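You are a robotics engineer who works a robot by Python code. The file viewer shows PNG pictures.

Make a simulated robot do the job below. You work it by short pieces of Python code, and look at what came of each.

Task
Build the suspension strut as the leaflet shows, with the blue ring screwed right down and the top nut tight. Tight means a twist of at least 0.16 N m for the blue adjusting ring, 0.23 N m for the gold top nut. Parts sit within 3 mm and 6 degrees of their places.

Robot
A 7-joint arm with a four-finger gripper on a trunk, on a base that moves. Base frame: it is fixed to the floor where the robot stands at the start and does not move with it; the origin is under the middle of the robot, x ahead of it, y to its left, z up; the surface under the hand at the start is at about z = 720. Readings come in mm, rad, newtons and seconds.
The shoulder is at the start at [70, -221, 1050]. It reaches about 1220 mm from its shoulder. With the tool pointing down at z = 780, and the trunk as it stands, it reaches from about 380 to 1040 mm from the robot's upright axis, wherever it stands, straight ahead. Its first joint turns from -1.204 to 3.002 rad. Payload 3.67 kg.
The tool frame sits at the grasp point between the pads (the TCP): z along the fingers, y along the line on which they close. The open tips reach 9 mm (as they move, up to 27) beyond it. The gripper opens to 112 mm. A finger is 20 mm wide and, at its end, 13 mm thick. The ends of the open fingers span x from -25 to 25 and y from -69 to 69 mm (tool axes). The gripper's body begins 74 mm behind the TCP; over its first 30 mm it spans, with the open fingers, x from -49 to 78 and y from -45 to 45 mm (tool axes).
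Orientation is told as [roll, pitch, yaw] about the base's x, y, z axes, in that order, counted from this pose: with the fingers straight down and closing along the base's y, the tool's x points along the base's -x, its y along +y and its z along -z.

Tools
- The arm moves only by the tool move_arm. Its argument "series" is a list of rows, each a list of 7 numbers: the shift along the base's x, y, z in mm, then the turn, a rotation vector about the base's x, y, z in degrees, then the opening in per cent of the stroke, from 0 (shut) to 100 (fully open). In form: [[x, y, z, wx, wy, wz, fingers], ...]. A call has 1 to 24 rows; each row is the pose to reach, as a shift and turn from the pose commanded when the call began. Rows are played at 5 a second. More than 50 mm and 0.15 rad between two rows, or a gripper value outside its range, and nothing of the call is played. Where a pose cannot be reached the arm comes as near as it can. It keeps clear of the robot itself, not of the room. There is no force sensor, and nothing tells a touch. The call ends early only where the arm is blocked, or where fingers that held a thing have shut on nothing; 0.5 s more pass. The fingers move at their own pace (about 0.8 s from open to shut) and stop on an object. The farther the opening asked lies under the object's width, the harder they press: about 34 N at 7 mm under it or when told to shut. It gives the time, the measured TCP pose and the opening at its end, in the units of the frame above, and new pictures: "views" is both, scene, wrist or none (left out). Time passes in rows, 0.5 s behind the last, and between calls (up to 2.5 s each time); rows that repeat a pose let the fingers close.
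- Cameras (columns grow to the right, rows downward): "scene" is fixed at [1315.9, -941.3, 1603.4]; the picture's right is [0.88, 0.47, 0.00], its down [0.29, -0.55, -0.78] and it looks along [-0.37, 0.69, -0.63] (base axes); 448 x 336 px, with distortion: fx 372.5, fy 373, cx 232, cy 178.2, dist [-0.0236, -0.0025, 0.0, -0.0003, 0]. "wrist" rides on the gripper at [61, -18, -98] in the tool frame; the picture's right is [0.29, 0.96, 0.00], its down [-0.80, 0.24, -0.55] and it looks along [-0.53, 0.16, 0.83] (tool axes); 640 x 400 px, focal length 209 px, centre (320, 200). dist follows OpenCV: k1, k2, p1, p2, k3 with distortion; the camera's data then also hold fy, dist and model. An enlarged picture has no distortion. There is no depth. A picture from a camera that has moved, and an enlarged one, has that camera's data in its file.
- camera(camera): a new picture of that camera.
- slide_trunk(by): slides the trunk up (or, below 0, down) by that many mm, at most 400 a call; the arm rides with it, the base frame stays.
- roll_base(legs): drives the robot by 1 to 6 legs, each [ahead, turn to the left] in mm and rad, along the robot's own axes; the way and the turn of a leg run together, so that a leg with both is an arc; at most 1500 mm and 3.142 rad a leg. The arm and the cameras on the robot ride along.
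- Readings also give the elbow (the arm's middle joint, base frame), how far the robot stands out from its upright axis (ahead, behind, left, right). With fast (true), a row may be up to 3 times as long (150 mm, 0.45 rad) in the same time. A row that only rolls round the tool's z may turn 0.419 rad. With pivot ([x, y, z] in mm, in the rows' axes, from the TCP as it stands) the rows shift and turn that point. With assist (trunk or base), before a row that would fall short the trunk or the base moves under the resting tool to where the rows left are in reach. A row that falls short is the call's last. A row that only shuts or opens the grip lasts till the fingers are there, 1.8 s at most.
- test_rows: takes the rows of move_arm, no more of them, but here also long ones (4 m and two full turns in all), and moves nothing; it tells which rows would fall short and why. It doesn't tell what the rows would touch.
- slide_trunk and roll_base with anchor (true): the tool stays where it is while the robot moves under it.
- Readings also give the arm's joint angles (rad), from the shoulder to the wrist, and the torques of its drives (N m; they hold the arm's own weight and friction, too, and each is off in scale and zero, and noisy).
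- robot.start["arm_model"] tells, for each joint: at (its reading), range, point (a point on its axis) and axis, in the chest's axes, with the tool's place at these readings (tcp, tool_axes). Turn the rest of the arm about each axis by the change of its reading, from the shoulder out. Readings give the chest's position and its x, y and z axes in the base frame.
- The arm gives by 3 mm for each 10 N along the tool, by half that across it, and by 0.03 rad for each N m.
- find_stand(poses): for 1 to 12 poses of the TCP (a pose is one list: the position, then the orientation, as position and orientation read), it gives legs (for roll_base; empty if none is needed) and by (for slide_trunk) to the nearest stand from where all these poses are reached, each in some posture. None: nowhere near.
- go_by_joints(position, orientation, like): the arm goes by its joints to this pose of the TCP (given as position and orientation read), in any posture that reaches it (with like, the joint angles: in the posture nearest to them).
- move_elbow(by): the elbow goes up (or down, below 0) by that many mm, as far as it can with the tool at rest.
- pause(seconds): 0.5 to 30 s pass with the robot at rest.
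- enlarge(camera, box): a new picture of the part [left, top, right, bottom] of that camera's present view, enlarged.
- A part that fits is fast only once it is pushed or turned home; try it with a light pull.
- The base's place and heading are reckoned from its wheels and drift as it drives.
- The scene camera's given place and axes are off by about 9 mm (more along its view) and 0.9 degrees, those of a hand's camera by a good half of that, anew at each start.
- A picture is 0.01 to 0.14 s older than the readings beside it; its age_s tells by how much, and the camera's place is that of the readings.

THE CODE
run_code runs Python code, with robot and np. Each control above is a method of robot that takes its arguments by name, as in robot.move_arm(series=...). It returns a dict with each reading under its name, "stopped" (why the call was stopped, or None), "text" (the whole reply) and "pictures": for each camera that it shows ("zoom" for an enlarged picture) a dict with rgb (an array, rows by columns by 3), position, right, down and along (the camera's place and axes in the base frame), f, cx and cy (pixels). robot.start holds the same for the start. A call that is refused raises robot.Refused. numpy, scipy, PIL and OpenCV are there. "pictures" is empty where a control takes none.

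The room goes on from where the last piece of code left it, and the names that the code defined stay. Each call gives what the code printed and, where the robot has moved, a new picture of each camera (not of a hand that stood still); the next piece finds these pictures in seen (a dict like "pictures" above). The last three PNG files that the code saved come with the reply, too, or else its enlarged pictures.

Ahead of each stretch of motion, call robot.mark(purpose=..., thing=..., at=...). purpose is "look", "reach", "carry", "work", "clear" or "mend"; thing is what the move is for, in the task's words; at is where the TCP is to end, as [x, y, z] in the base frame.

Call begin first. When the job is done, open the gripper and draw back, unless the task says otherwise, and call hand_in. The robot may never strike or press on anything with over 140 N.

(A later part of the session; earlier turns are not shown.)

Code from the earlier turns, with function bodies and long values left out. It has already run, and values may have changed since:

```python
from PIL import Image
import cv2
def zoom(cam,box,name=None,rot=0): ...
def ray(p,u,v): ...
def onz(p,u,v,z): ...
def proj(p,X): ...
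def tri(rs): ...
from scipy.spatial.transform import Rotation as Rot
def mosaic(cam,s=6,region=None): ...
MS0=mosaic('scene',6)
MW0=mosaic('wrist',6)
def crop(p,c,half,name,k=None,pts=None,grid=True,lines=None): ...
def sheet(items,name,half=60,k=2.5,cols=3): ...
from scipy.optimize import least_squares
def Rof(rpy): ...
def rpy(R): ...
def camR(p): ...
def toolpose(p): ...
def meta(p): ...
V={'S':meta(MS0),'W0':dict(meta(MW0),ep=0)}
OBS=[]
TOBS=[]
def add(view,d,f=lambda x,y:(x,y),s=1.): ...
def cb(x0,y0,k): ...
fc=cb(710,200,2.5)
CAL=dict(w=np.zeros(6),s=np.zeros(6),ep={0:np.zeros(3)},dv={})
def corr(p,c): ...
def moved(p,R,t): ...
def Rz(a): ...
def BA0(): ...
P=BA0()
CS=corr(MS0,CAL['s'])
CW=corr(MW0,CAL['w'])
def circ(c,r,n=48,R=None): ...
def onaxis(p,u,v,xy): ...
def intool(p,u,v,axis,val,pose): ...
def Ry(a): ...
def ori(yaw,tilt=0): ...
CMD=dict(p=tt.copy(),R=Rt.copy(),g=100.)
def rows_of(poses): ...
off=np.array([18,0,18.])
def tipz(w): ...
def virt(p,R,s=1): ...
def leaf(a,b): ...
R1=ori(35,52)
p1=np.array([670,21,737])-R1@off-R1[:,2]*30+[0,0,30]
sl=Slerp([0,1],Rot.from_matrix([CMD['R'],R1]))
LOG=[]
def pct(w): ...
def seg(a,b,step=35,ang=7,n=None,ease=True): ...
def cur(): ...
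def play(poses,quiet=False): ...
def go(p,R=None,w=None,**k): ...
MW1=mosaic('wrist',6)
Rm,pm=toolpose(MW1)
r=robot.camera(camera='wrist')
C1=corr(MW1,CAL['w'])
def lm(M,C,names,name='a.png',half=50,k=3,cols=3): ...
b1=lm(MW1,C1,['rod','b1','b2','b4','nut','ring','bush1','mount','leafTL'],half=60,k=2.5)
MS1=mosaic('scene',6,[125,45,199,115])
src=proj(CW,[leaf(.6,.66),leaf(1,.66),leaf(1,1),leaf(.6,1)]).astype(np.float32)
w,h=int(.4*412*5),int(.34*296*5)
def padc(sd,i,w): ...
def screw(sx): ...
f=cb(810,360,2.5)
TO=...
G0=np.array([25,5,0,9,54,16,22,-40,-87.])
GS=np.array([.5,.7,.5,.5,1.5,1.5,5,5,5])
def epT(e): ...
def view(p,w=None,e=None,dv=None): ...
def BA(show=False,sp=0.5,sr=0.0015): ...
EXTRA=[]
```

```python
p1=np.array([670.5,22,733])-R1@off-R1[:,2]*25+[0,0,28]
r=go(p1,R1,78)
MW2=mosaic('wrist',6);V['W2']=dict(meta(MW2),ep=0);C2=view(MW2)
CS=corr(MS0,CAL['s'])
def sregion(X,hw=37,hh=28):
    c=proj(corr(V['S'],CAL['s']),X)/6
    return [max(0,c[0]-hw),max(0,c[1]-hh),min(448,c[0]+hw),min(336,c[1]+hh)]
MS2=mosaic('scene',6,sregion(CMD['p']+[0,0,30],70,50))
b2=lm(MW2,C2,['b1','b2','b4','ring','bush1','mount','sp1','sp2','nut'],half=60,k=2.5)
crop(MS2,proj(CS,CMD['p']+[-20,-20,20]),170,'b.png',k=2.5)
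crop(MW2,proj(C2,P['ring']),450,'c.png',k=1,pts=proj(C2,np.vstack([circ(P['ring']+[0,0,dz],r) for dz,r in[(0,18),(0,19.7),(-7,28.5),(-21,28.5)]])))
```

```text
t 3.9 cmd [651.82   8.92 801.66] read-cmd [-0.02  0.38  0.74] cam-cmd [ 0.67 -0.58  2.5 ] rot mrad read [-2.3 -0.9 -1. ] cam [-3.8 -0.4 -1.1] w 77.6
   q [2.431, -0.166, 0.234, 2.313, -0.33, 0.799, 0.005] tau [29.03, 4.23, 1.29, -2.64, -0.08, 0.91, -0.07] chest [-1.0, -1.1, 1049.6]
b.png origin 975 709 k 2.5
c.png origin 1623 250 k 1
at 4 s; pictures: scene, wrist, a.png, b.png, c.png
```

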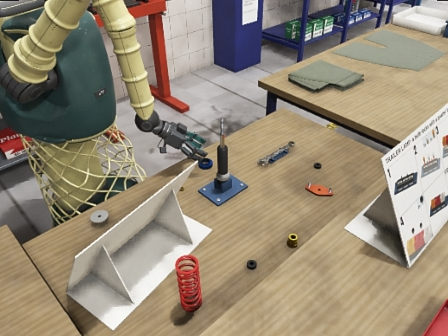

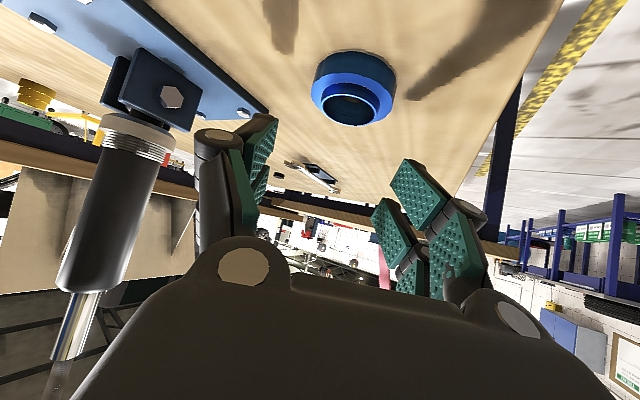

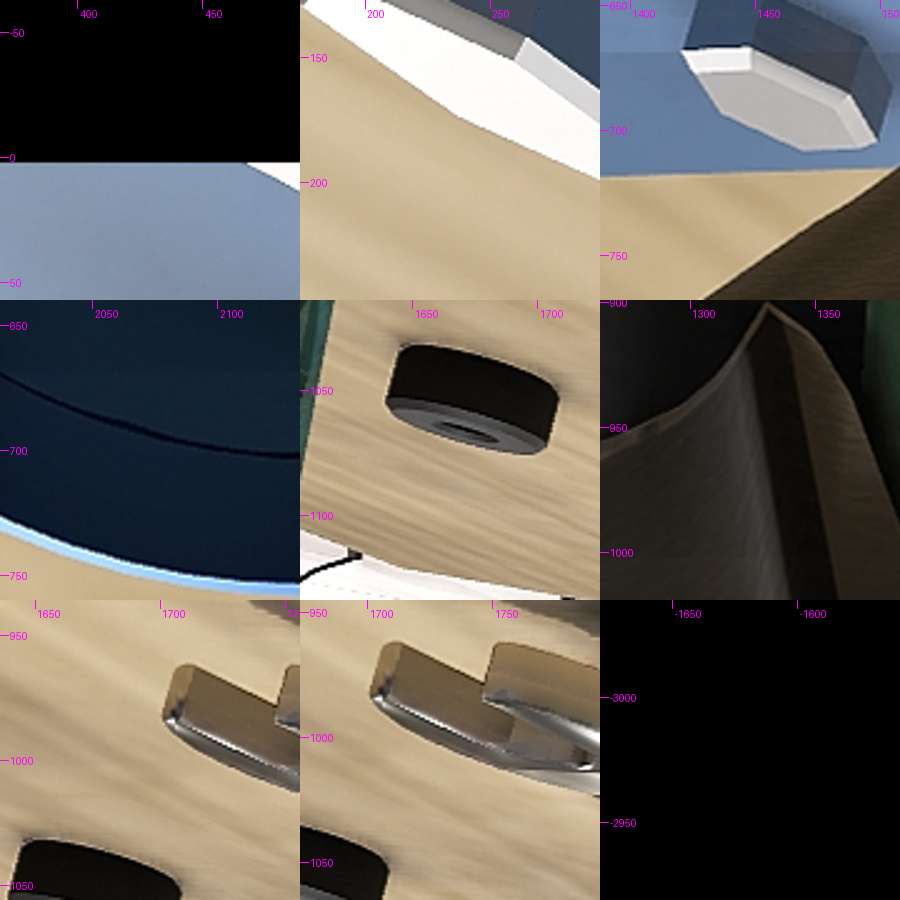

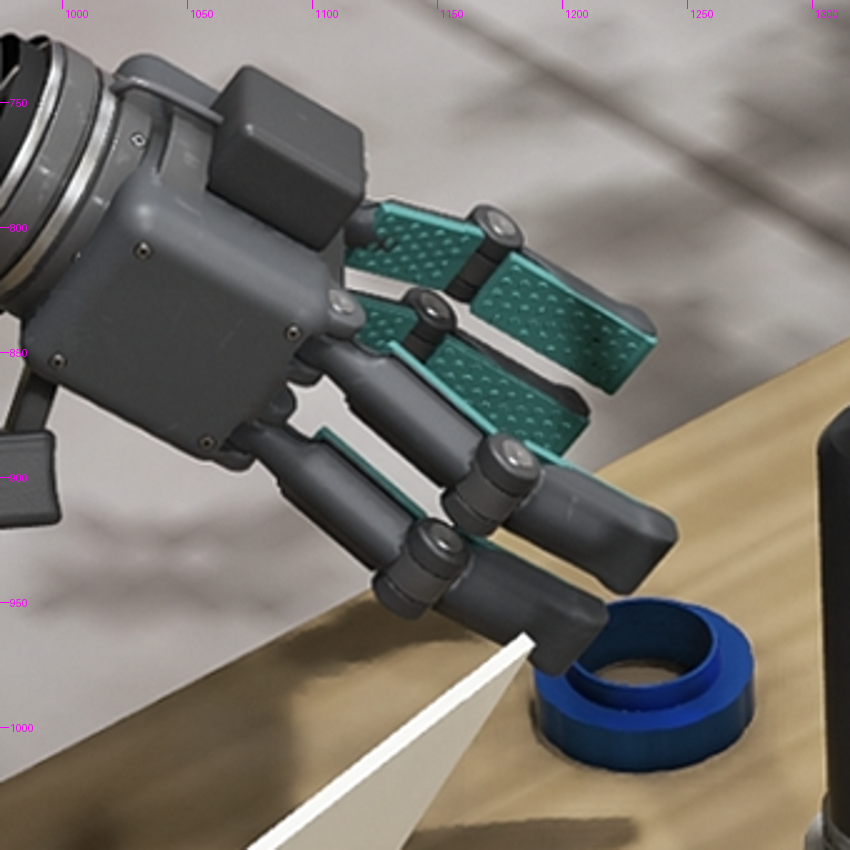

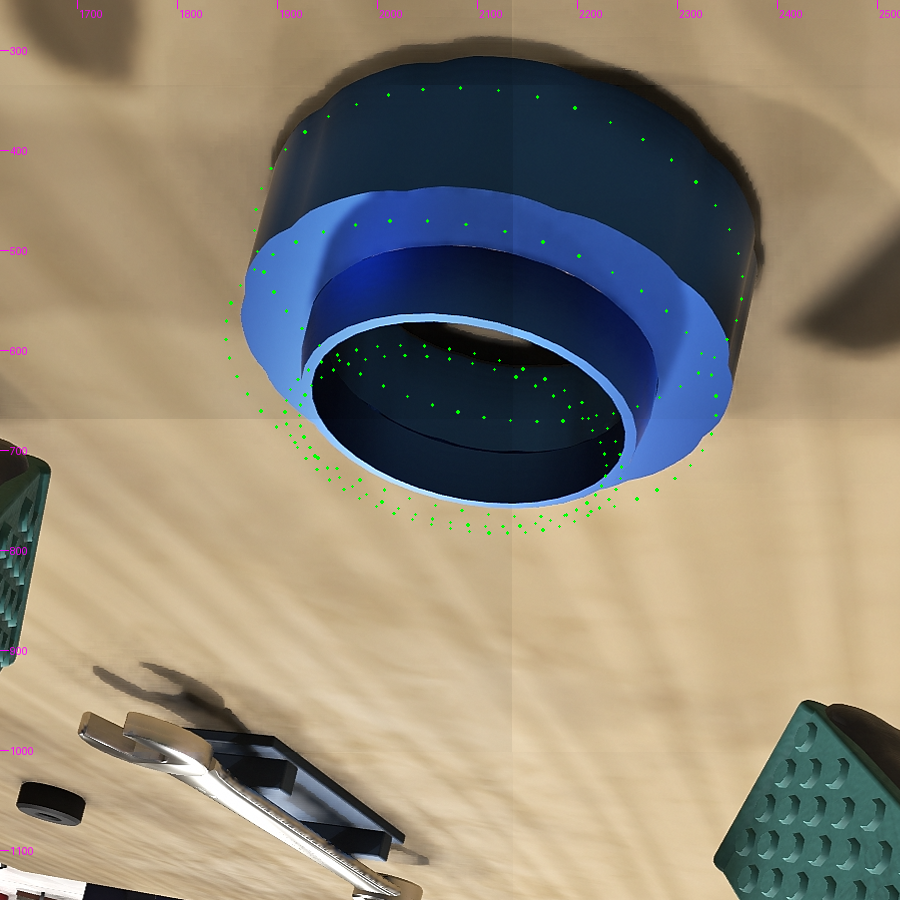

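```python
from scipy.ndimage import map_coordinates, gaussian_filter1d
def onplane(p,uv,c,n):
    uv=np.atleast_2d(uv);d=np.outer((uv[:,0]-p['cx'])/p['f'],p['right'])+np.outer((uv[:,1]-p['cy'])/p['f'],p['down'])+p['along']
    return p['position']+d*(((np.array(c)-p['position'])@n)/(d@n))[:,None]
EZ=np.array([0,0,1.])
def cfit(Q,r=None):
    c=Q.mean(0)
    s=least_squares(lambda x:np.hypot(Q[:,0]-x[0],Q[:,1]-x[1])-(x[2] if r is None else r),[c[0],c[1],np.linalg.norm(Q-c,axis=1).mean()]).x
    return np.array([s[0],s[1],c[2]]),s[2]
def pickc(C,uv,z,f=lambda x,y:(x,y)): return cfit(onplane(C,np.array([f(*q) for q in uv]),[0,0,z],EZ))
def edges(C,uv,nn,search,pol=0):
    s=np.arange(-search,search+.01,.25)
    G=uv[:,None,:]+nn[:,None,:]*s[None,:,None]-0.5
    I=np.stack([map_coordinates(C['rgb'][...,k],[G[...,1],G[...,0]],order=1,output=float) for k in range(3)],-1)
    D=gaussian_filter1d(I,3,axis=1,order=1,mode='nearest');M=np.linalg.norm(D,axis=2)
    if pol: M=M*(D.sum(2)*pol>0)
    j=M.argmax(1);m=M.max(1)
    return uv+nn*s[j][:,None],m*((j>1)&(j<len(s)-2))
def fitc(C,c,r,search=5,pol=0,arc=None,n=90,it=3,fixr=False):
    c=np.array(c,float)
    for i in range(it):
        a=np.linspace(0,2*np.pi,n,endpoint=False) if arc is None else np.radians(np.concatenate([np.linspace(*q,n//len(arc)) for q in arc]))+np.arctan2(*(C['position']-c)[1::-1])
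        U=np.stack([np.cos(a),np.sin(a),0*a],1);T=np.stack([-np.sin(a),np.cos(a),0*a],1)
        uv=proj(C,c+r*U);t=proj(C,c+r*U+.01*T)-uv;nn=np.stack([t[:,1],-t[:,0]],1);nn/=np.linalg.norm(nn,axis=1)[:,None]
        k=((proj(C,c+(r+.01)*U)-uv)*nn).sum(1)/.01;nn*=np.sign(k)[:,None];k=abs(k)
        e,m=edges(C,uv,nn,max(2.5,search/(1+i)),pol);ok=m>0.25*np.median(m[m>0])
        Q=onplane(C,e[ok],c,EZ)
        s=least_squares(lambda x:np.r_[(np.hypot(Q[:,0]-x[0],Q[:,1]-x[1])-x[2])*k[ok],np.ones(50)*(x[2]-r)*(100 if fixr else 0)],[c[0],c[1],r],loss='soft_l1' if i==0 else 'cauchy',f_scale=.6)
        c[:2]=s.x[:2];r=s.x[2]
    fitc.e=e[ok];fitc.q=(int(ok.sum()),round(float(np.median(abs(s.fun[:-50]))),2))
    return c,r
def setobs(v,n,uv,s=1.):
    global OBS
    OBS[:]=[o for o in OBS if not(o[0]==v and o[1]==n)];OBS.append((v,n,uv[0],uv[1],s))
c,r_=pickc(C2,[(312,385),(430,321),(560,358),(625,440),(520,503),(380,462)],746.4,cb(1623,250,1))
c,r_=fitc(C2,c,r_,4,pol=1);print(c,r_,fitc.q);setobs('W2','ring',proj(C2,c),1)
for k,M in(('W0',MW0),('W1',MW1)):
    C=view(M);o=[o for o in OBS if o[0]==k and o[1]=='ring'][0]
    c,r_=fitc(C,onz(C,o[2],o[3],746.4),17.6,3,pol=1);print(c,r_,fitc.q);setobs(k,'ring',proj(C,c),.5)
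add('W2',dict(b4=(784,111),bush1=(466,431)),b2,1.)
add('W2',dict(sp1=(172,719),sp2=(487,698)),b2,3.)
f=cb(975,709,2.5)
TO+=[('S','W2',screw(1),*f(207.5,442.5),.7),('S','W2',screw(-1),*f(293.5,333.5),.7),('S','W2',padc(1,3,77.8),*f(657,340),1.5),('S','W2',padc(1,2,77.8),*f(614,394),1.5)]
BA(True,sp=0.8,sr=0.0015)
C2=view(MW2,dv=CAL['dv']['W2']);ax=P['rod'][:2]
pts=np.vstack([circ([*ax,z],r) for z,r in [(962,8),(912,13),(905,17),(808,17.5),(795,23),(786,23)]])
crop(MW2,(760,720),450,'a.png',k=1.1,pts=proj(C2,pts))
crop(MW2,(500,1900),450,'b.png',k=1.1,pts=proj(C2,pts))
crop(MW2,(250,150),150,'c.png',k=2,pts=proj(C2,P['b2']))
```

```text
[665.25  18.19 746.4 ] 17.51235423700655 (90, 0.24)
[670.57  22.29 746.4 ] 18.322512629097286 (90, 0.01)
[671.15  22.45 746.4 ] 18.30157913475228 (90, 0.21)
code16:5: RuntimeWarning: invalid value encountered in sqrt
  def padc(sd,i,w): return lambda g:np.array([[g[0],g[1],-g[1],-g[0]][i],sd*(w/2+g[2]),g[3]+np.sqrt(g[4]**2-(w/2-g[5])**2)-np.sqrt(g[4]**2-(56-g[5])**2)])
S sp2 [1.38 0.03]
W0 sp2 [ 0.11 -1.74]
W2 sp2 [-2.47  3.66]
S W1 [ 4.91 39.26 21.39] [-2.2   0.58]
w [-6.74  2.79 -1.31] [ 0.29 -0.28 -0.39] sd [0.37 0.54 0.75] [0.17 0.13 0.11] s [ -5.55  -1.81 -16.09] [-0.62 -0.32 -0.33] g [ 25.21   4.91   0.36   9.06  54.21  16.35  18.8  -40.74 -86.54] e [0. 0. 0.]
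W0 [ 0.56  0.52 -0.51] [-0.39 -0.27  1.21]
W1 [-0.52 -0.18 -0.03] [ 0.11  0.65 -0.84]
W2 [-0.02 -0.2   0.43] [ 0.28 -0.15 -0.17]
b1 [ 750.   -115.06  736.23] [1.07 0.87 1.07]
b2 [ 821.98 -137.89  736.23] [1.23 1.   1.07]
b4 [785.01  -5.06 736.23] [1.15 0.98 1.07]
bush1 [1062.41  221.88  733.61] [1.73 1.8  1.75]
leafTL [ 830.29 -256.72  984.42] [1.12 0.92 0.89]
mount [1113.19   86.11  729.52] [1.83 1.66 1.79]
nut [ 669.89 -143.52  730.27] [1.07 0.83 1.34]
ring [670.38  23.25 742.24] [0.92 0.87 1.01]
rod [ 803.34  -71.4  1020.68] [0.88 0.69 0.81]
sp1 [876.21 111.72 741.1 ] [1.26 1.32 1.38]
sp2 [855.43 111.45 743.19] [1.28 1.32 1.39]
a.png origin 310 270 k 1.1
b.png origin 50 1450 k 1.1
c.png origin 100 0 k 2
at 4 s; pictures: a.png, b.png, c.png
```

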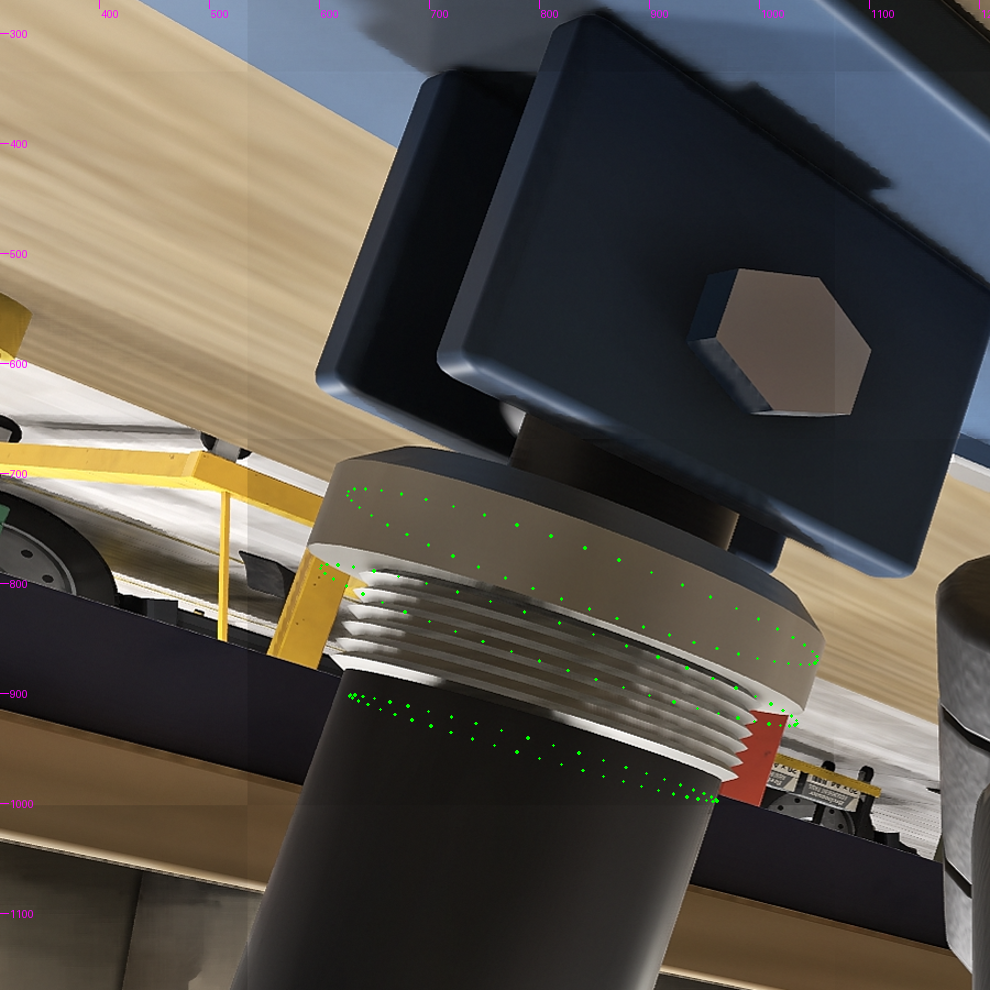

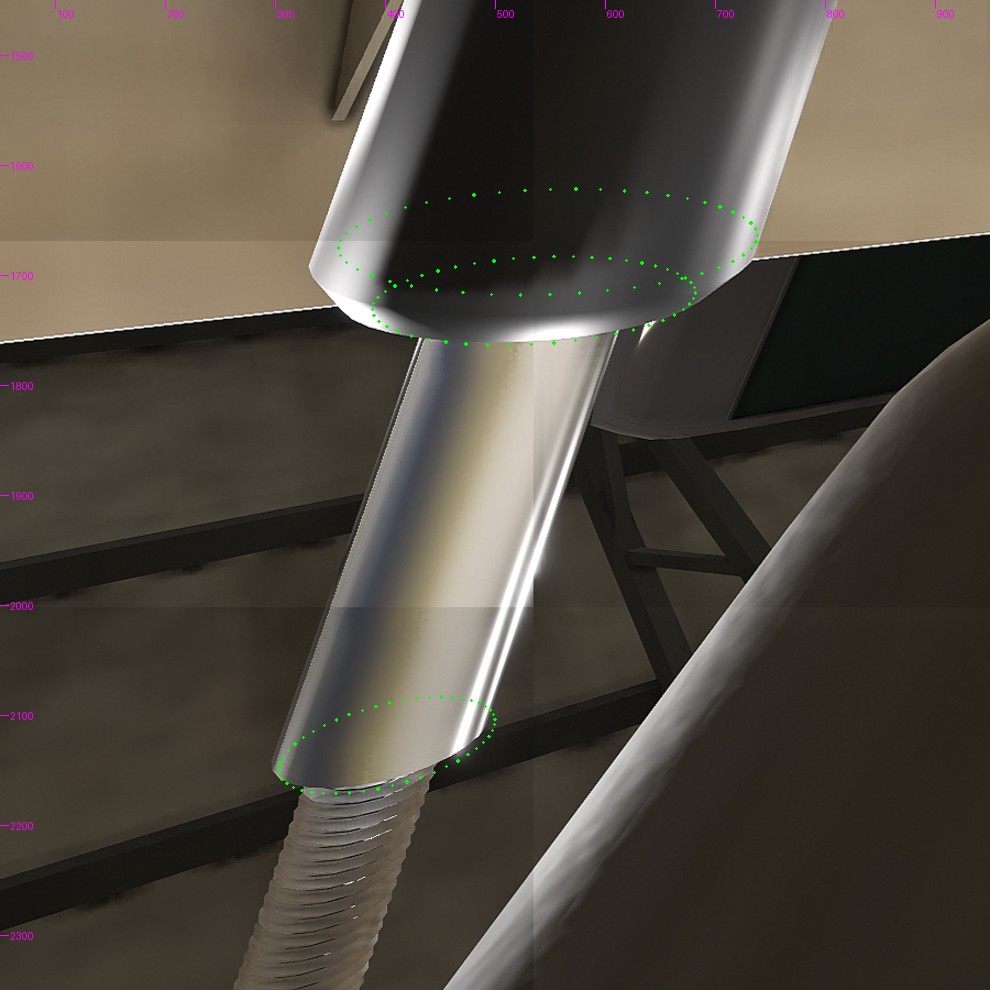

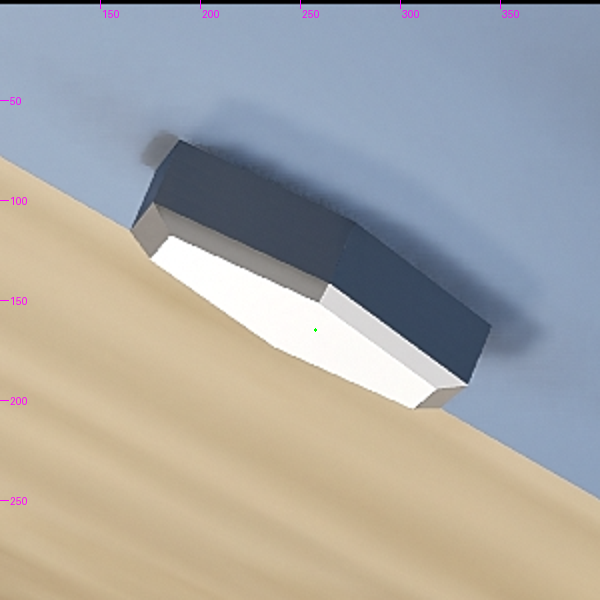

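```python
add('W2',dict(b2=(296,322)),cb(100,0,2),1.5)
def fitcyl(C,xy,r,z0,z1,search=10,n=20,it=2):
    xy=np.array(xy,float);o=C['position']
    for i in range(it):
        d=xy-o[:2];D=np.linalg.norm(d);az=np.arctan2(d[1],d[0]);h=np.arcsin(r/D);out=[];E=[]
        for sg in(1,-1):
            a=az+sg*h;T=o[:2]+np.sqrt(D*D-r*r)*np.array([np.cos(a),np.sin(a)])
            uv=proj(C,[[*T,z] for z in np.linspace(z0,z1,n)]);t=uv[-1]-uv[0];t/=np.linalg.norm(t)
            e,m=edges(C,uv,np.tile([t[1],-t[0]],(n,1)),search if i==0 else 3);e=e[m>0];E.append(e)
            ds=np.array([ray(C,*q)[1] for q in e]);aa=(np.arctan2(ds[:,1],ds[:,0])-az+np.pi)%(2*np.pi)-np.pi
            out.append((np.median(aa),np.median(abs(aa-np.median(aa)))*D))
        a=az+(out[0][0]+out[1][0])/2;r=D*np.sin((out[0][0]-out[1][0])/2);xy=o[:2]+D*np.array([np.cos(a),np.sin(a)])
    fitcyl.e=np.vstack(E)
    return xy,round(r,2),np.round([out[0][1],out[1][1]],2)
MM={'W0':MW0,'W1':MW1,'W2':MW2}
def VW(k): return corr(MS0,CAL['s']) if k=='S' else dict(CAL['C'][k],rgb=MM[k]['rgb']) if k in CAL['C'] else view(MM[k])
def addaxis(k,n,xy,z,s=1):
    C=VW(k);uv=proj(C,[*xy,z]);setobs(k,n,uv,s*1.4);OBS.append(OBS[-1]);P[n]=np.array([*xy,z]);EXTRA.append(lambda X:(X[n][:2]-X['rod'][:2])/0.05)
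for k in('S','W0','W1','W2'):
    for z0,z1 in((812,850),(860,900)):
        xy,r_,q=fitcyl(VW(k),ax,17.5,z0,z1,search=25 if k=='W2' else 6);print(k,xy,r_,q)
        addaxis(k,f'ax{k}{z0}',xy,(z0+z1)/2)
BA(True,sp=0.8,sr=0.0015)
C2=VW('W2');ax=P['rod'][:2];CS=VW('S')
print(fitc(C2,P['ring'],18.4,4,pol=1),fitc(VW('W0'),P['ring'],18.4,3,pol=1))
pts=np.vstack([circ([*ax,z],r) for z,r in [(961.5,8),(912,13),(906.5,17.5),(804,17.5),(792,23.5),(782,23.5)]])
crop(MW2,(760,720),450,'a.png',k=1.1,pts=proj(C2,pts))
crop(MW2,(500,1900),450,'b.png',k=1.1,pts=proj(C2,pts))
crop(MW2,proj(C2,P['ring']-[0,0,10]),300,'c.png',k=1.6,pts=proj(C2,np.vstack([circ(P['ring']+[0,0,dz],r) for dz,r in[(0,18.5),(0,19.7),(-8,29),(-22,29)]])))
```

```text
S [803.4  -71.37] 17.72 [0. 0.]
S [803.46 -71.33] 17.78 [0. 0.]
W0 [803.37 -71.46] 17.84 [0. 0.]
W0 [803.34 -71.41] 17.85 [0. 0.]
W1 [803.39 -71.53] 17.8 [0.08 0.  ]
W1 [803.38 -71.51] 17.84 [0. 0.]
W2 [803.35 -72.03] 17.92 [0.03 0.01]
W2 [803.36 -72.06] 17.91 [0.03 0.02]
S sp2 [1.39 0.01]
W0 sp2 [ 0.14 -1.76]
S W1 [ 4.89 39.11 21.31] [-2.27  0.58]
w [-6.84  2.85 -0.91] [ 0.34 -0.24 -0.38] sd [0.3  0.46 0.65] [0.13 0.1  0.09] s [ -6.85  -2.79 -14.95] [-0.66 -0.28 -0.3 ] g [ 25.14   4.89   0.21   9.07  54.27  16.46  18.76 -40.76 -86.61] e [-0. -0.  0.]
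W0 [ 0.61  0.45 -0.53] [-0.42 -0.29  1.22]
W1 [-0.48 -0.29  0.04] [ 0.21  0.83 -0.84]
W2 [-0.08 -0.04  0.37] [ 0.31 -0.2  -0.18]
axS812 [803.01 -71.54 831.14] [0.78 0.67 1.15]
axS860 [803.01 -71.54 880.12] [0.78 0.67 1.07]
axW0812 [803.01 -71.54 831.03] [0.78 0.67 1.32]
axW0860 [803.01 -71.54 880.01] [0.78 0.67 1.12]
axW1812 [803.01 -71.54 831.03] [0.78 0.67 1.18]
axW1860 [803.01 -71.54 880.02] [0.78 0.67 1.01]
axW2812 [803.01 -71.54 830.75] [0.78 0.67 0.89]
axW2860 [803.01 -71.54 879.61] [0.78 0.67 0.86]
b1 [ 749.62 -114.97  736.33] [0.91 0.72 1.05]
b2 [ 821.49 -137.92  736.33] [1.04 0.76 1.05]
b4 [784.47  -4.9  736.33] [0.98 0.79 1.05]
bush1 [1061.96  222.05  733.11] [1.61 1.58 1.53]
leafTL [ 829.72 -256.43  984.44] [1.03 0.81 0.85]
mount [1112.59   86.2   729.1 ] [1.67 1.46 1.57]
nut [ 669.61 -143.42  730.43] [0.9  0.69 1.32]
ring [670.07  23.17 742.46] [0.78 0.75 0.99]
rod [ 803.01  -71.54 1020.58] [0.78 0.67 0.74]
sp1 [875.81 111.79 740.85] [1.13 1.17 1.3 ]
sp2 [855.05 111.51 742.95] [1.16 1.19 1.33]
(array([670.09,  23.18, 742.46]), np.float64(18.479381002985257)) (array([670.01,  23.24, 742.46]), np.float64(18.42816741679486))
a.png origin 310 270 k 1.1
b.png origin 50 1450 k 1.1
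c.png origin 1807 294 k 1.6
at 4 s; pictures: a.png, b.png, c.png
```

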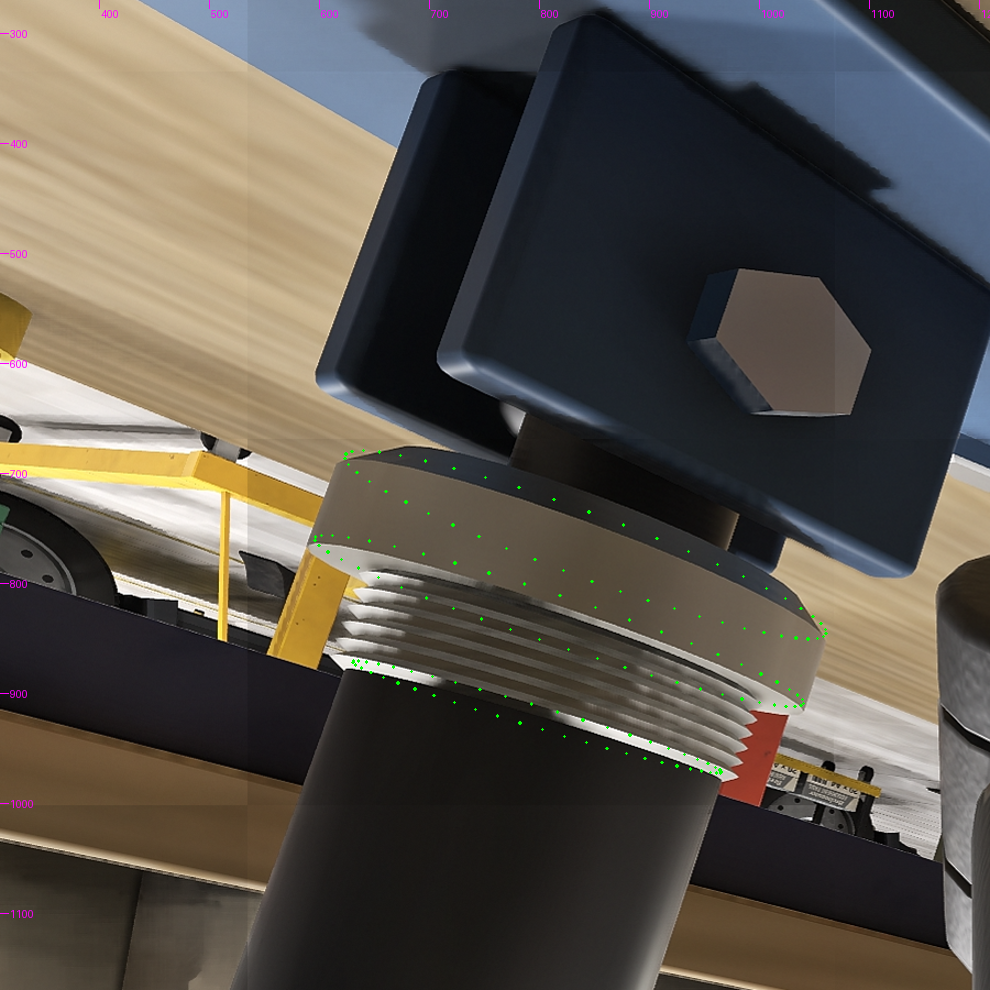

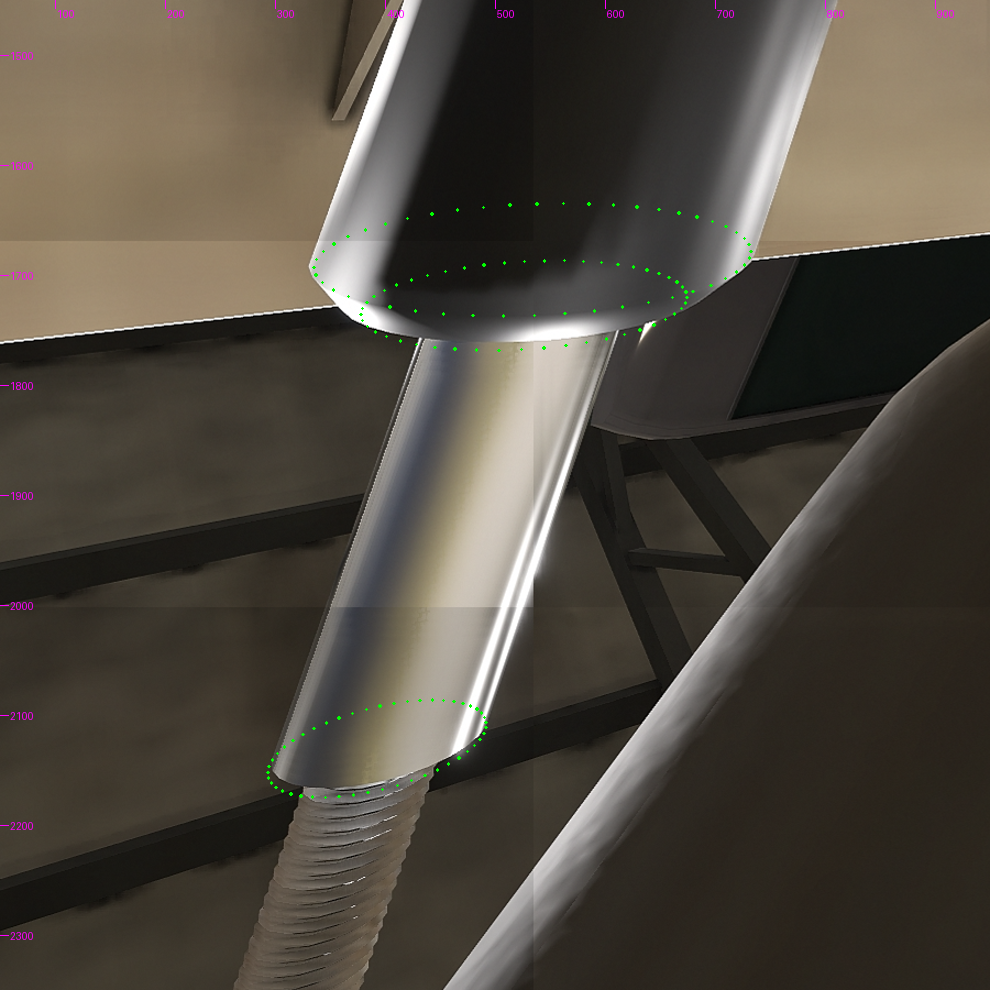

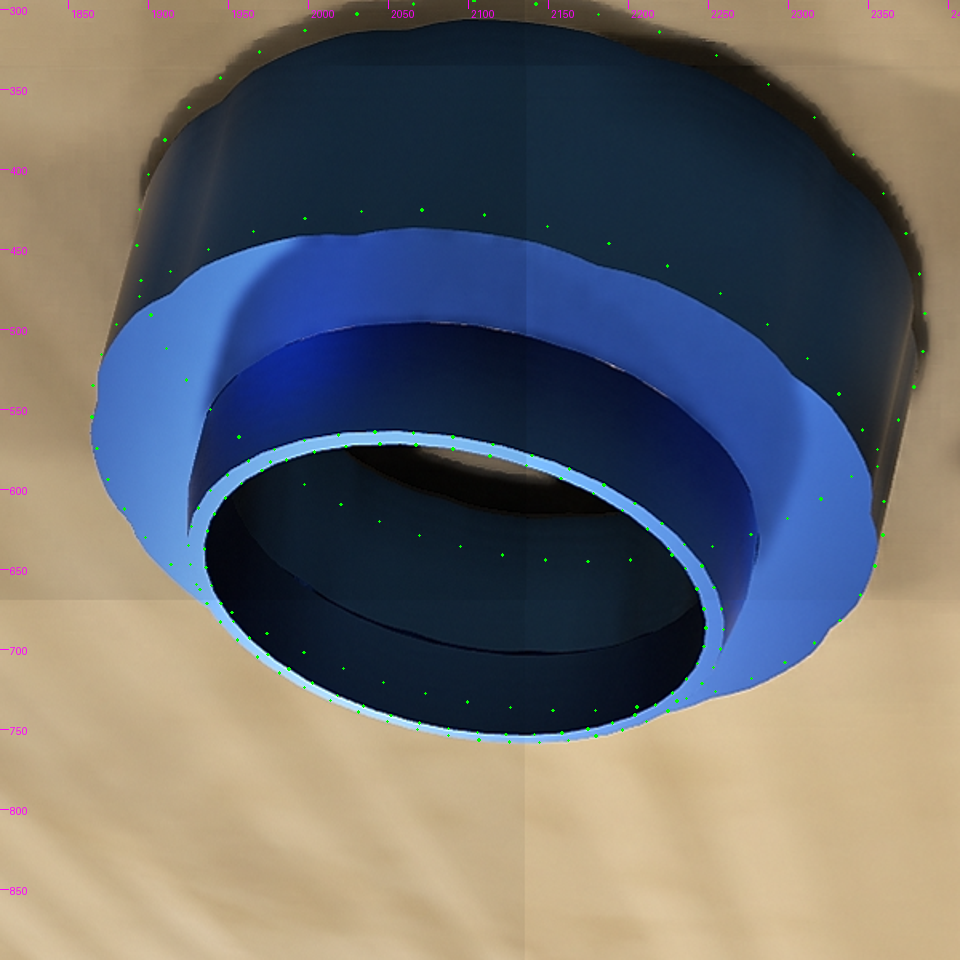

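```python
def tipz(w):
    g=CAL['g'];return g[3]+np.sqrt(g[4]**2-(w/2-g[5])**2)-np.sqrt(g[4]**2-(56-g[5])**2)
def wshot(pts,margin=12,s=6):
    C=virt(CMD['p'],CMD['R']);uv=proj(C,np.array(pts,float).reshape(-1,3))
    lo=uv.min(0)-margin;hi=uv.max(0)+margin;c=(lo+hi)/2;hw=np.maximum((hi-lo)/2,[320/s,200/s])
    reg=[max(0,c[0]-hw[0]),max(0,c[1]-hw[1]),min(640,c[0]+hw[0]),min(400,c[1]+hw[1])]
    return mosaic('wrist',s,reg)
def fit3(C,c,r,**k):
    # circle of known radius: centre in 3D
    c2,r2=fitc(C,c,r,**k);return C['position']+(c2-C['position'])*r/r2
d=np.array([0.6,-0.6,2.5])
r=go(np.array([670.05,23.2,733.2])-d-R1@off,R1,70,step=14)
M=wshot(np.vstack([circ(P['ring'],30),circ(P['ring']-[0,0,21],30),CMD['p']+R1@[25,40,25],CMD['p']+R1@[25,-40,25]]));C=view(M)
c=fit3(C,P['ring'],18.48,search=16,pol=1,it=5);Rm,pm=toolpose(M);print(c,fitc.q,'grip point rel',c-[0,0,9.3]-(pm+Rm@off))
crop(M,proj(C,P['ring']-[0,0,5]),(480,330),'a.png',k=1,pts=fitc.e)
```

```text
t 5.4 cmd [666.91  22.02 755.97] read-cmd [-0.21  0.78 -0.37] cam-cmd [ 0.77 -0.17 -0.55] rot mrad read [-1.3 -0.2  0.6] cam [-2.8  1.   0.1] w 70.1
   q [2.316, -0.182, 0.234, 2.243, -0.293, 0.834, -0.044] tau [31.72, 3.53, 1.58, -1.55, -0.31, 0.91, -0.1] chest [-0.7, -1.3, 1049.8]
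[671.08  23.69 740.04] (90, 0.35) grip point rel [0.88 0.13 0.59]
a.png origin 1548 655 k 1
at 5 s; pictures: scene, wrist, a.png
```

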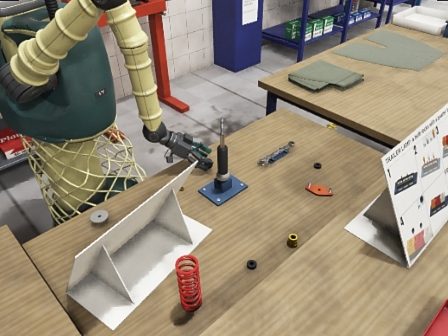

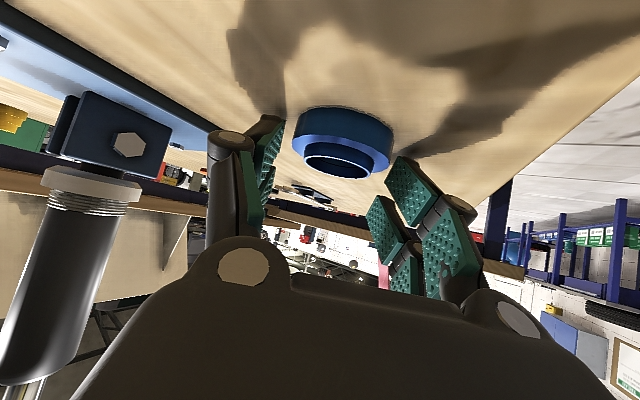

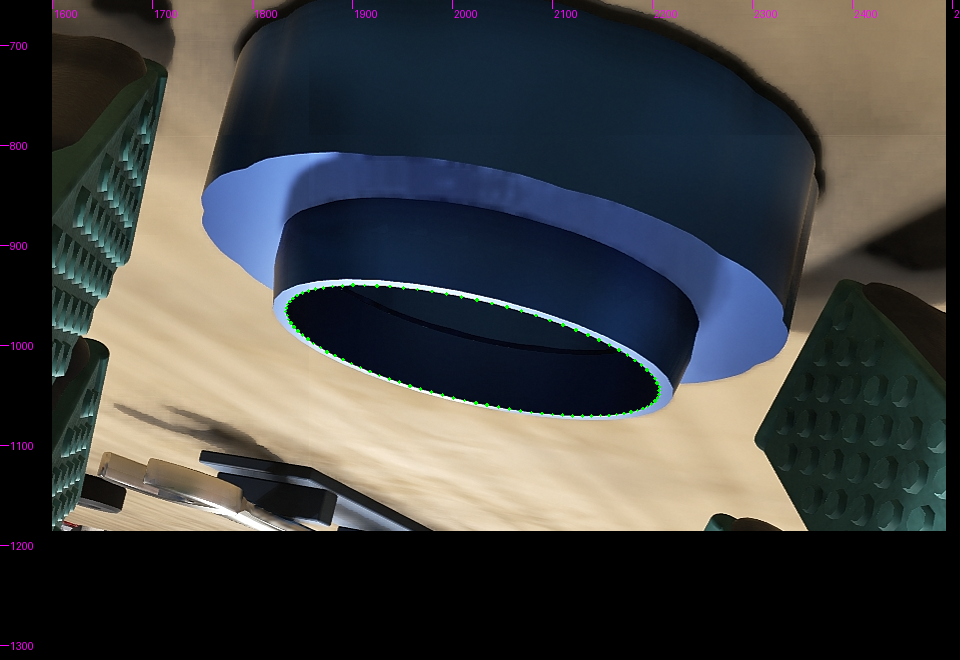

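```python
def grip(w): return play([(CMD['p'],CMD['R'],pct(w))])
r=grip(48)
M=wshot(np.vstack([circ(P['ring'],30),circ(P['ring']-[0,0,24],30),CMD['p']+R1@[25,40,25],CMD['p']+R1@[25,-40,25]]));C=view(M)
c=fit3(C,c,18.48,search=10,pol=1,it=5);Rm,pm=toolpose(M);print(c,fitc.q,'grip point rel',c-[0,0,9.3]-(pm+Rm@off))
ringT=Rm.T@(c-pm);print(ringT)
crop(M,proj(C,c-[0,0,5]),(480,330),'a.png',k=1,pts=fitc.e)
```

```text
t 5.9 cmd [666.91  22.02 755.97] read-cmd [ 0.39 -0.12  1.13] cam-cmd [ 0.38  0.32 -0.01] rot mrad read [-0.8 -1.1 -4.4] cam [-2.6  2.   1.1] w 56.3
   q [2.318, -0.182, 0.236, 2.243, -0.293, 0.833, -0.044] tau [31.69, 2.89, 2.74, -1.77, -0.14, 1.17, -0.24] chest [-0.7, -1.2, 1049.8]
[670.92  24.67 739.65] (90, 0.49) grip point rel [ 1.14  0.61 -0.33]
[10.15 -0.17 13.47]
a.png origin 1552 627 k 1
at 6 s; pictures: scene, wrist, a.png
```

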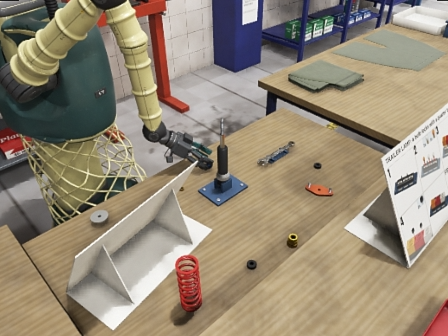

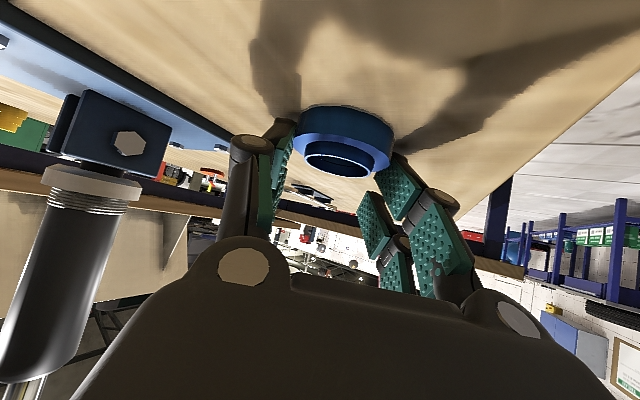

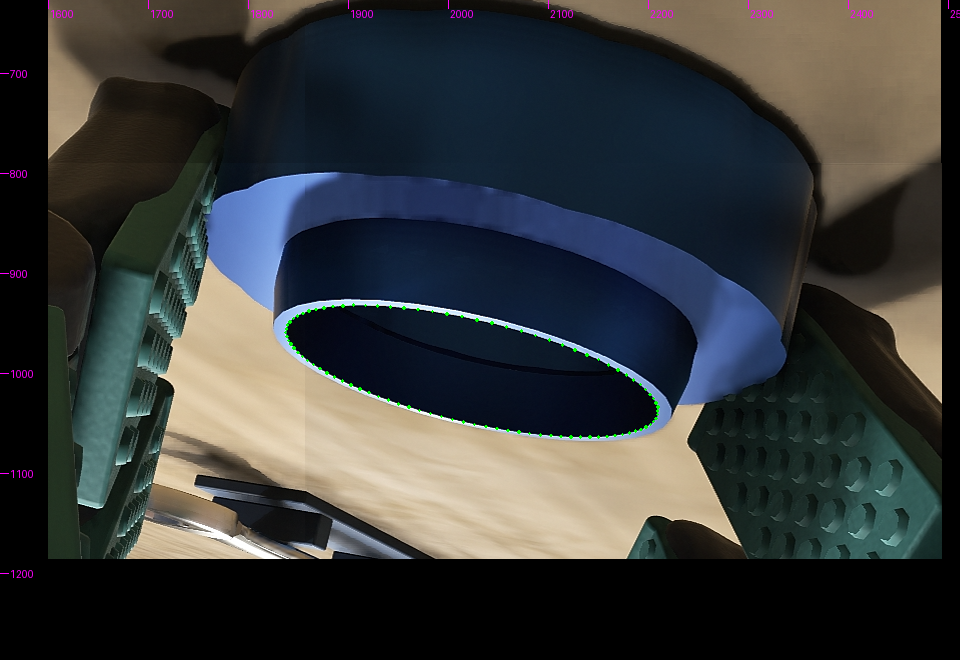

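```python
def path(wps,step=40,ang=7.5,rad=40,start=None):
    # smooth path through (p,R,w) waypoints, corners rounded, eased ends
    a=cur() if start is None else start
    W=[a]
    for p,R,w in wps: W.append((np.array(p,float),W[-1][1] if R is None else R,W[-1][2] if w is None else pct(w)))
    rads=rad if not np.isscalar(rad) else [rad]*(len(W)-2)
    def lerp(a,b,t): return (a[0]+(b[0]-a[0])*t,Rot.from_rotvec(Rot.from_matrix(b[1]@a[1].T).as_rotvec()*t).as_matrix()@a[1],a[2]+(b[2]-a[2])*t)
    D=[W[0]]
    for i in range(1,len(W)):
        s=D[-1]
        if i<len(W)-1:
            l0=np.linalg.norm(W[i][0]-W[i-1][0]);l1=np.linalg.norm(W[i+1][0]-W[i][0])
            A=lerp(W[i],W[i-1],min(.5,rads[i-1]/l0));B=lerp(W[i],W[i+1],min(.5,rads[i-1]/l1))
            D+=[lerp(s,A,t) for t in np.linspace(0,1,21)[1:]]
            D+=[lerp(lerp(A,W[i],t),lerp(W[i],B,t),t) for t in np.linspace(0,1,21)[1:]]
        else: D+=[lerp(s,W[i],t) for t in np.linspace(0,1,21)[1:]]
    L=np.r_[0,np.cumsum([max(np.linalg.norm(b[0]-a[0])/step,np.degrees(Rot.from_matrix(b[1]@a[1].T).magnitude())/ang,1e-9) for a,b in zip(D,D[1:])])]
    n=1
    while True:
        v=np.minimum(1,np.minimum((np.arange(n)+1)*.38,(n-np.arange(n))*.3))
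        if v.sum()>=L[-1]: break
        n+=1
    out=[]
    for s in np.cumsum(v)/v.sum()*L[-1]:
        j=min(np.searchsorted(L,s),len(L)-1);out.append(lerp(D[j-1],D[j],min(1,(s-L[j-1])/(L[j]-L[j-1]))))
    out[-1]=W[-1]
    return out
def test(poses):
    k=max(1,int(np.ceil(len(poses)/24)));ps=poses[::-1][::k][::-1]
    t=robot.test_rows(series=rows_of(ps))['text']
    if t!='every row is in reach': print(t);return False
    return True
ax=P['rod'][:2].copy();dd=np.array([.4,0,0])
R2=ori(45,52)
def ringat(zb,R): return np.array([*ax,zb+21])-dd-R@ringT
robot.mark(purpose='carry',thing='blue adjusting ring',at=ringat(802,R2).tolist())
ps=path([(CMD['p']+[0,0,70],None,None),(ringat(1045,R2)+[-70,50,0],R2,None),(ringat(1035,R2),R2,None)],rad=[40,60])
if test(ps): r=play(ps)
c=CMD['p']+R2@ringT
M=wshot(np.vstack([circ(c,30),circ([*ax,900],20)]));C=view(M)
Rm,pm=toolpose(M);c=fit3(C,pm+Rm@ringT,18.48,search=10,pol=1,it=5);print(c,fitc.q,Rm.T@(c-pm))
crop(M,proj(C,c-[0,0,25]),(480,450),'a.png',k=1,pts=np.vstack([fitc.e,proj(C,circ(P['rod'],4))]))
print(fitcyl(C,ax,7.5,925,955,search=15))
MSx=mosaic('scene',6,sregion(c));crop(MSx,proj(CS,c),160,'b.png',k=2.5,pts=proj(CS,circ(c,18.5)))
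```

```text
STOPPED t: 7.2
position: [678.6, 15.3, 871.2]
orientation: [-0.003, -0.906, 0.643]
grip_width: 48.4
joint angles: [2.541, -0.061, 0.281, 2.272, -0.389, 0.613, 0.0]
joint torques: [27.54, 2.31, 1.63, -4.96, -0.22, 0.94, -0.16]
elbow: [392.9, -177.2, 1459.6]
joints allow a turn about the tool's z of: [5.76, -0.524]
trunk travel left (down, up): [-497.0, 343.0]
robot x, y, heading: [-1.0, 1.9, -0.002]
stands out: [730.0, 280.0, 300.0, 300.0]
chest position: [0.1, 1.9, 1049.1]
chest axes: [[1.0, 0.0002, -0.0007], [-0.0002, 1.0, -0.0004], [0.0007, 0.0004, 1.0]]
stopped in row 5: the held thing left the tool; the commanded pose is now the measured one
Traceback (most recent call last):
  File "code22", line 39, in <module>
    if test(ps): r=play(ps)
                   ~~~~^^^^
  File "code14", line 18, in play
    if r['stopped']: print('STOPPED',r['text']); LOG.append(dict(cmd=cur(),r=r)); raise RuntimeError('stopped')
                                                                                  ^^^^^^^^^^^^^^^^^^^^^^^^^^^^^
RuntimeError: stopped
at 7 s; pictures: scene, wrist
```

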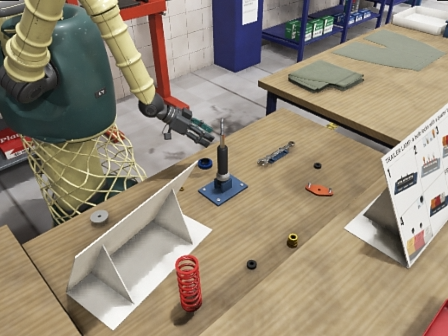

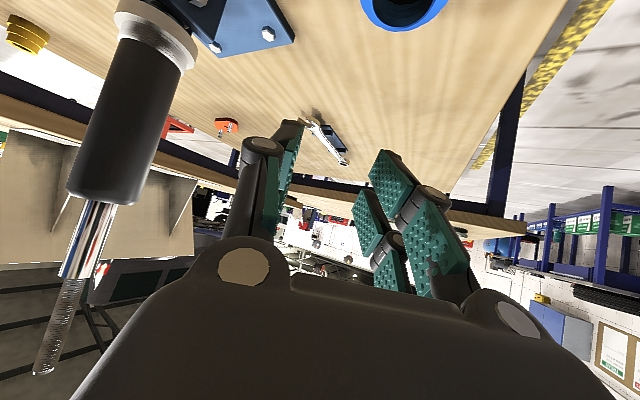

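```python
rr=LOG[-1]['r'];MW3=mosaic('wrist',6);MM['W3']=MW3;V['W3']=dict(meta(MW3),ep=0)
Rm3,pm3=toolpose(MW3);print(pm3,rpy(Rm3),rr['position'],rr['orientation'])
CMD['p']=(pm3+np.array(rr['position']))/2;CMD['R']=Rof((rpy(Rm3)+np.array(rr['orientation']))/2)
def padpts(w,pose):
    R,t=pose;Q=[]
    for sd in(1,-1):
        for x0,x1 in((5,25),(-25,-5)):
            Q+=[[x,sd*w/2,tipz(w)-dz] for x in np.linspace(x0,x1,6) for dz in(0,40)]+[[x,sd*w/2,tipz(w)-dz] for x in(x0,x1) for dz in np.arange(5,40,5)]
    return np.array(Q)@R.T+t
crop(M,(2030,960),(480,330),'a.png',k=1,pts=proj(view(M),padpts(56.3,toolpose(M))))
crop(MW3,(2030,1100),(520,480),'b.png',k=1,pts=proj(view(MW3),padpts(48.4,toolpose(MW3))))
MSx=mosaic('scene',6,sregion(P['ring']));crop(MSx,proj(CS,P['ring']),80,'c.png',k=5,pts=proj(CS,np.vstack([circ(P['ring'],18.5),circ(P['ring']-[0,0,21],28.7)])))
```

```text
[680.46  14.58 870.65] [-0.   -0.9   0.64] [678.6, 15.3, 871.2] [-0.003, -0.906, 0.643]
a.png origin 1550 630 k 1
b.png origin 1510 620 k 1
c.png origin 1151 886 k 5
at 7 s; pictures: a.png, b.png, c.png
```

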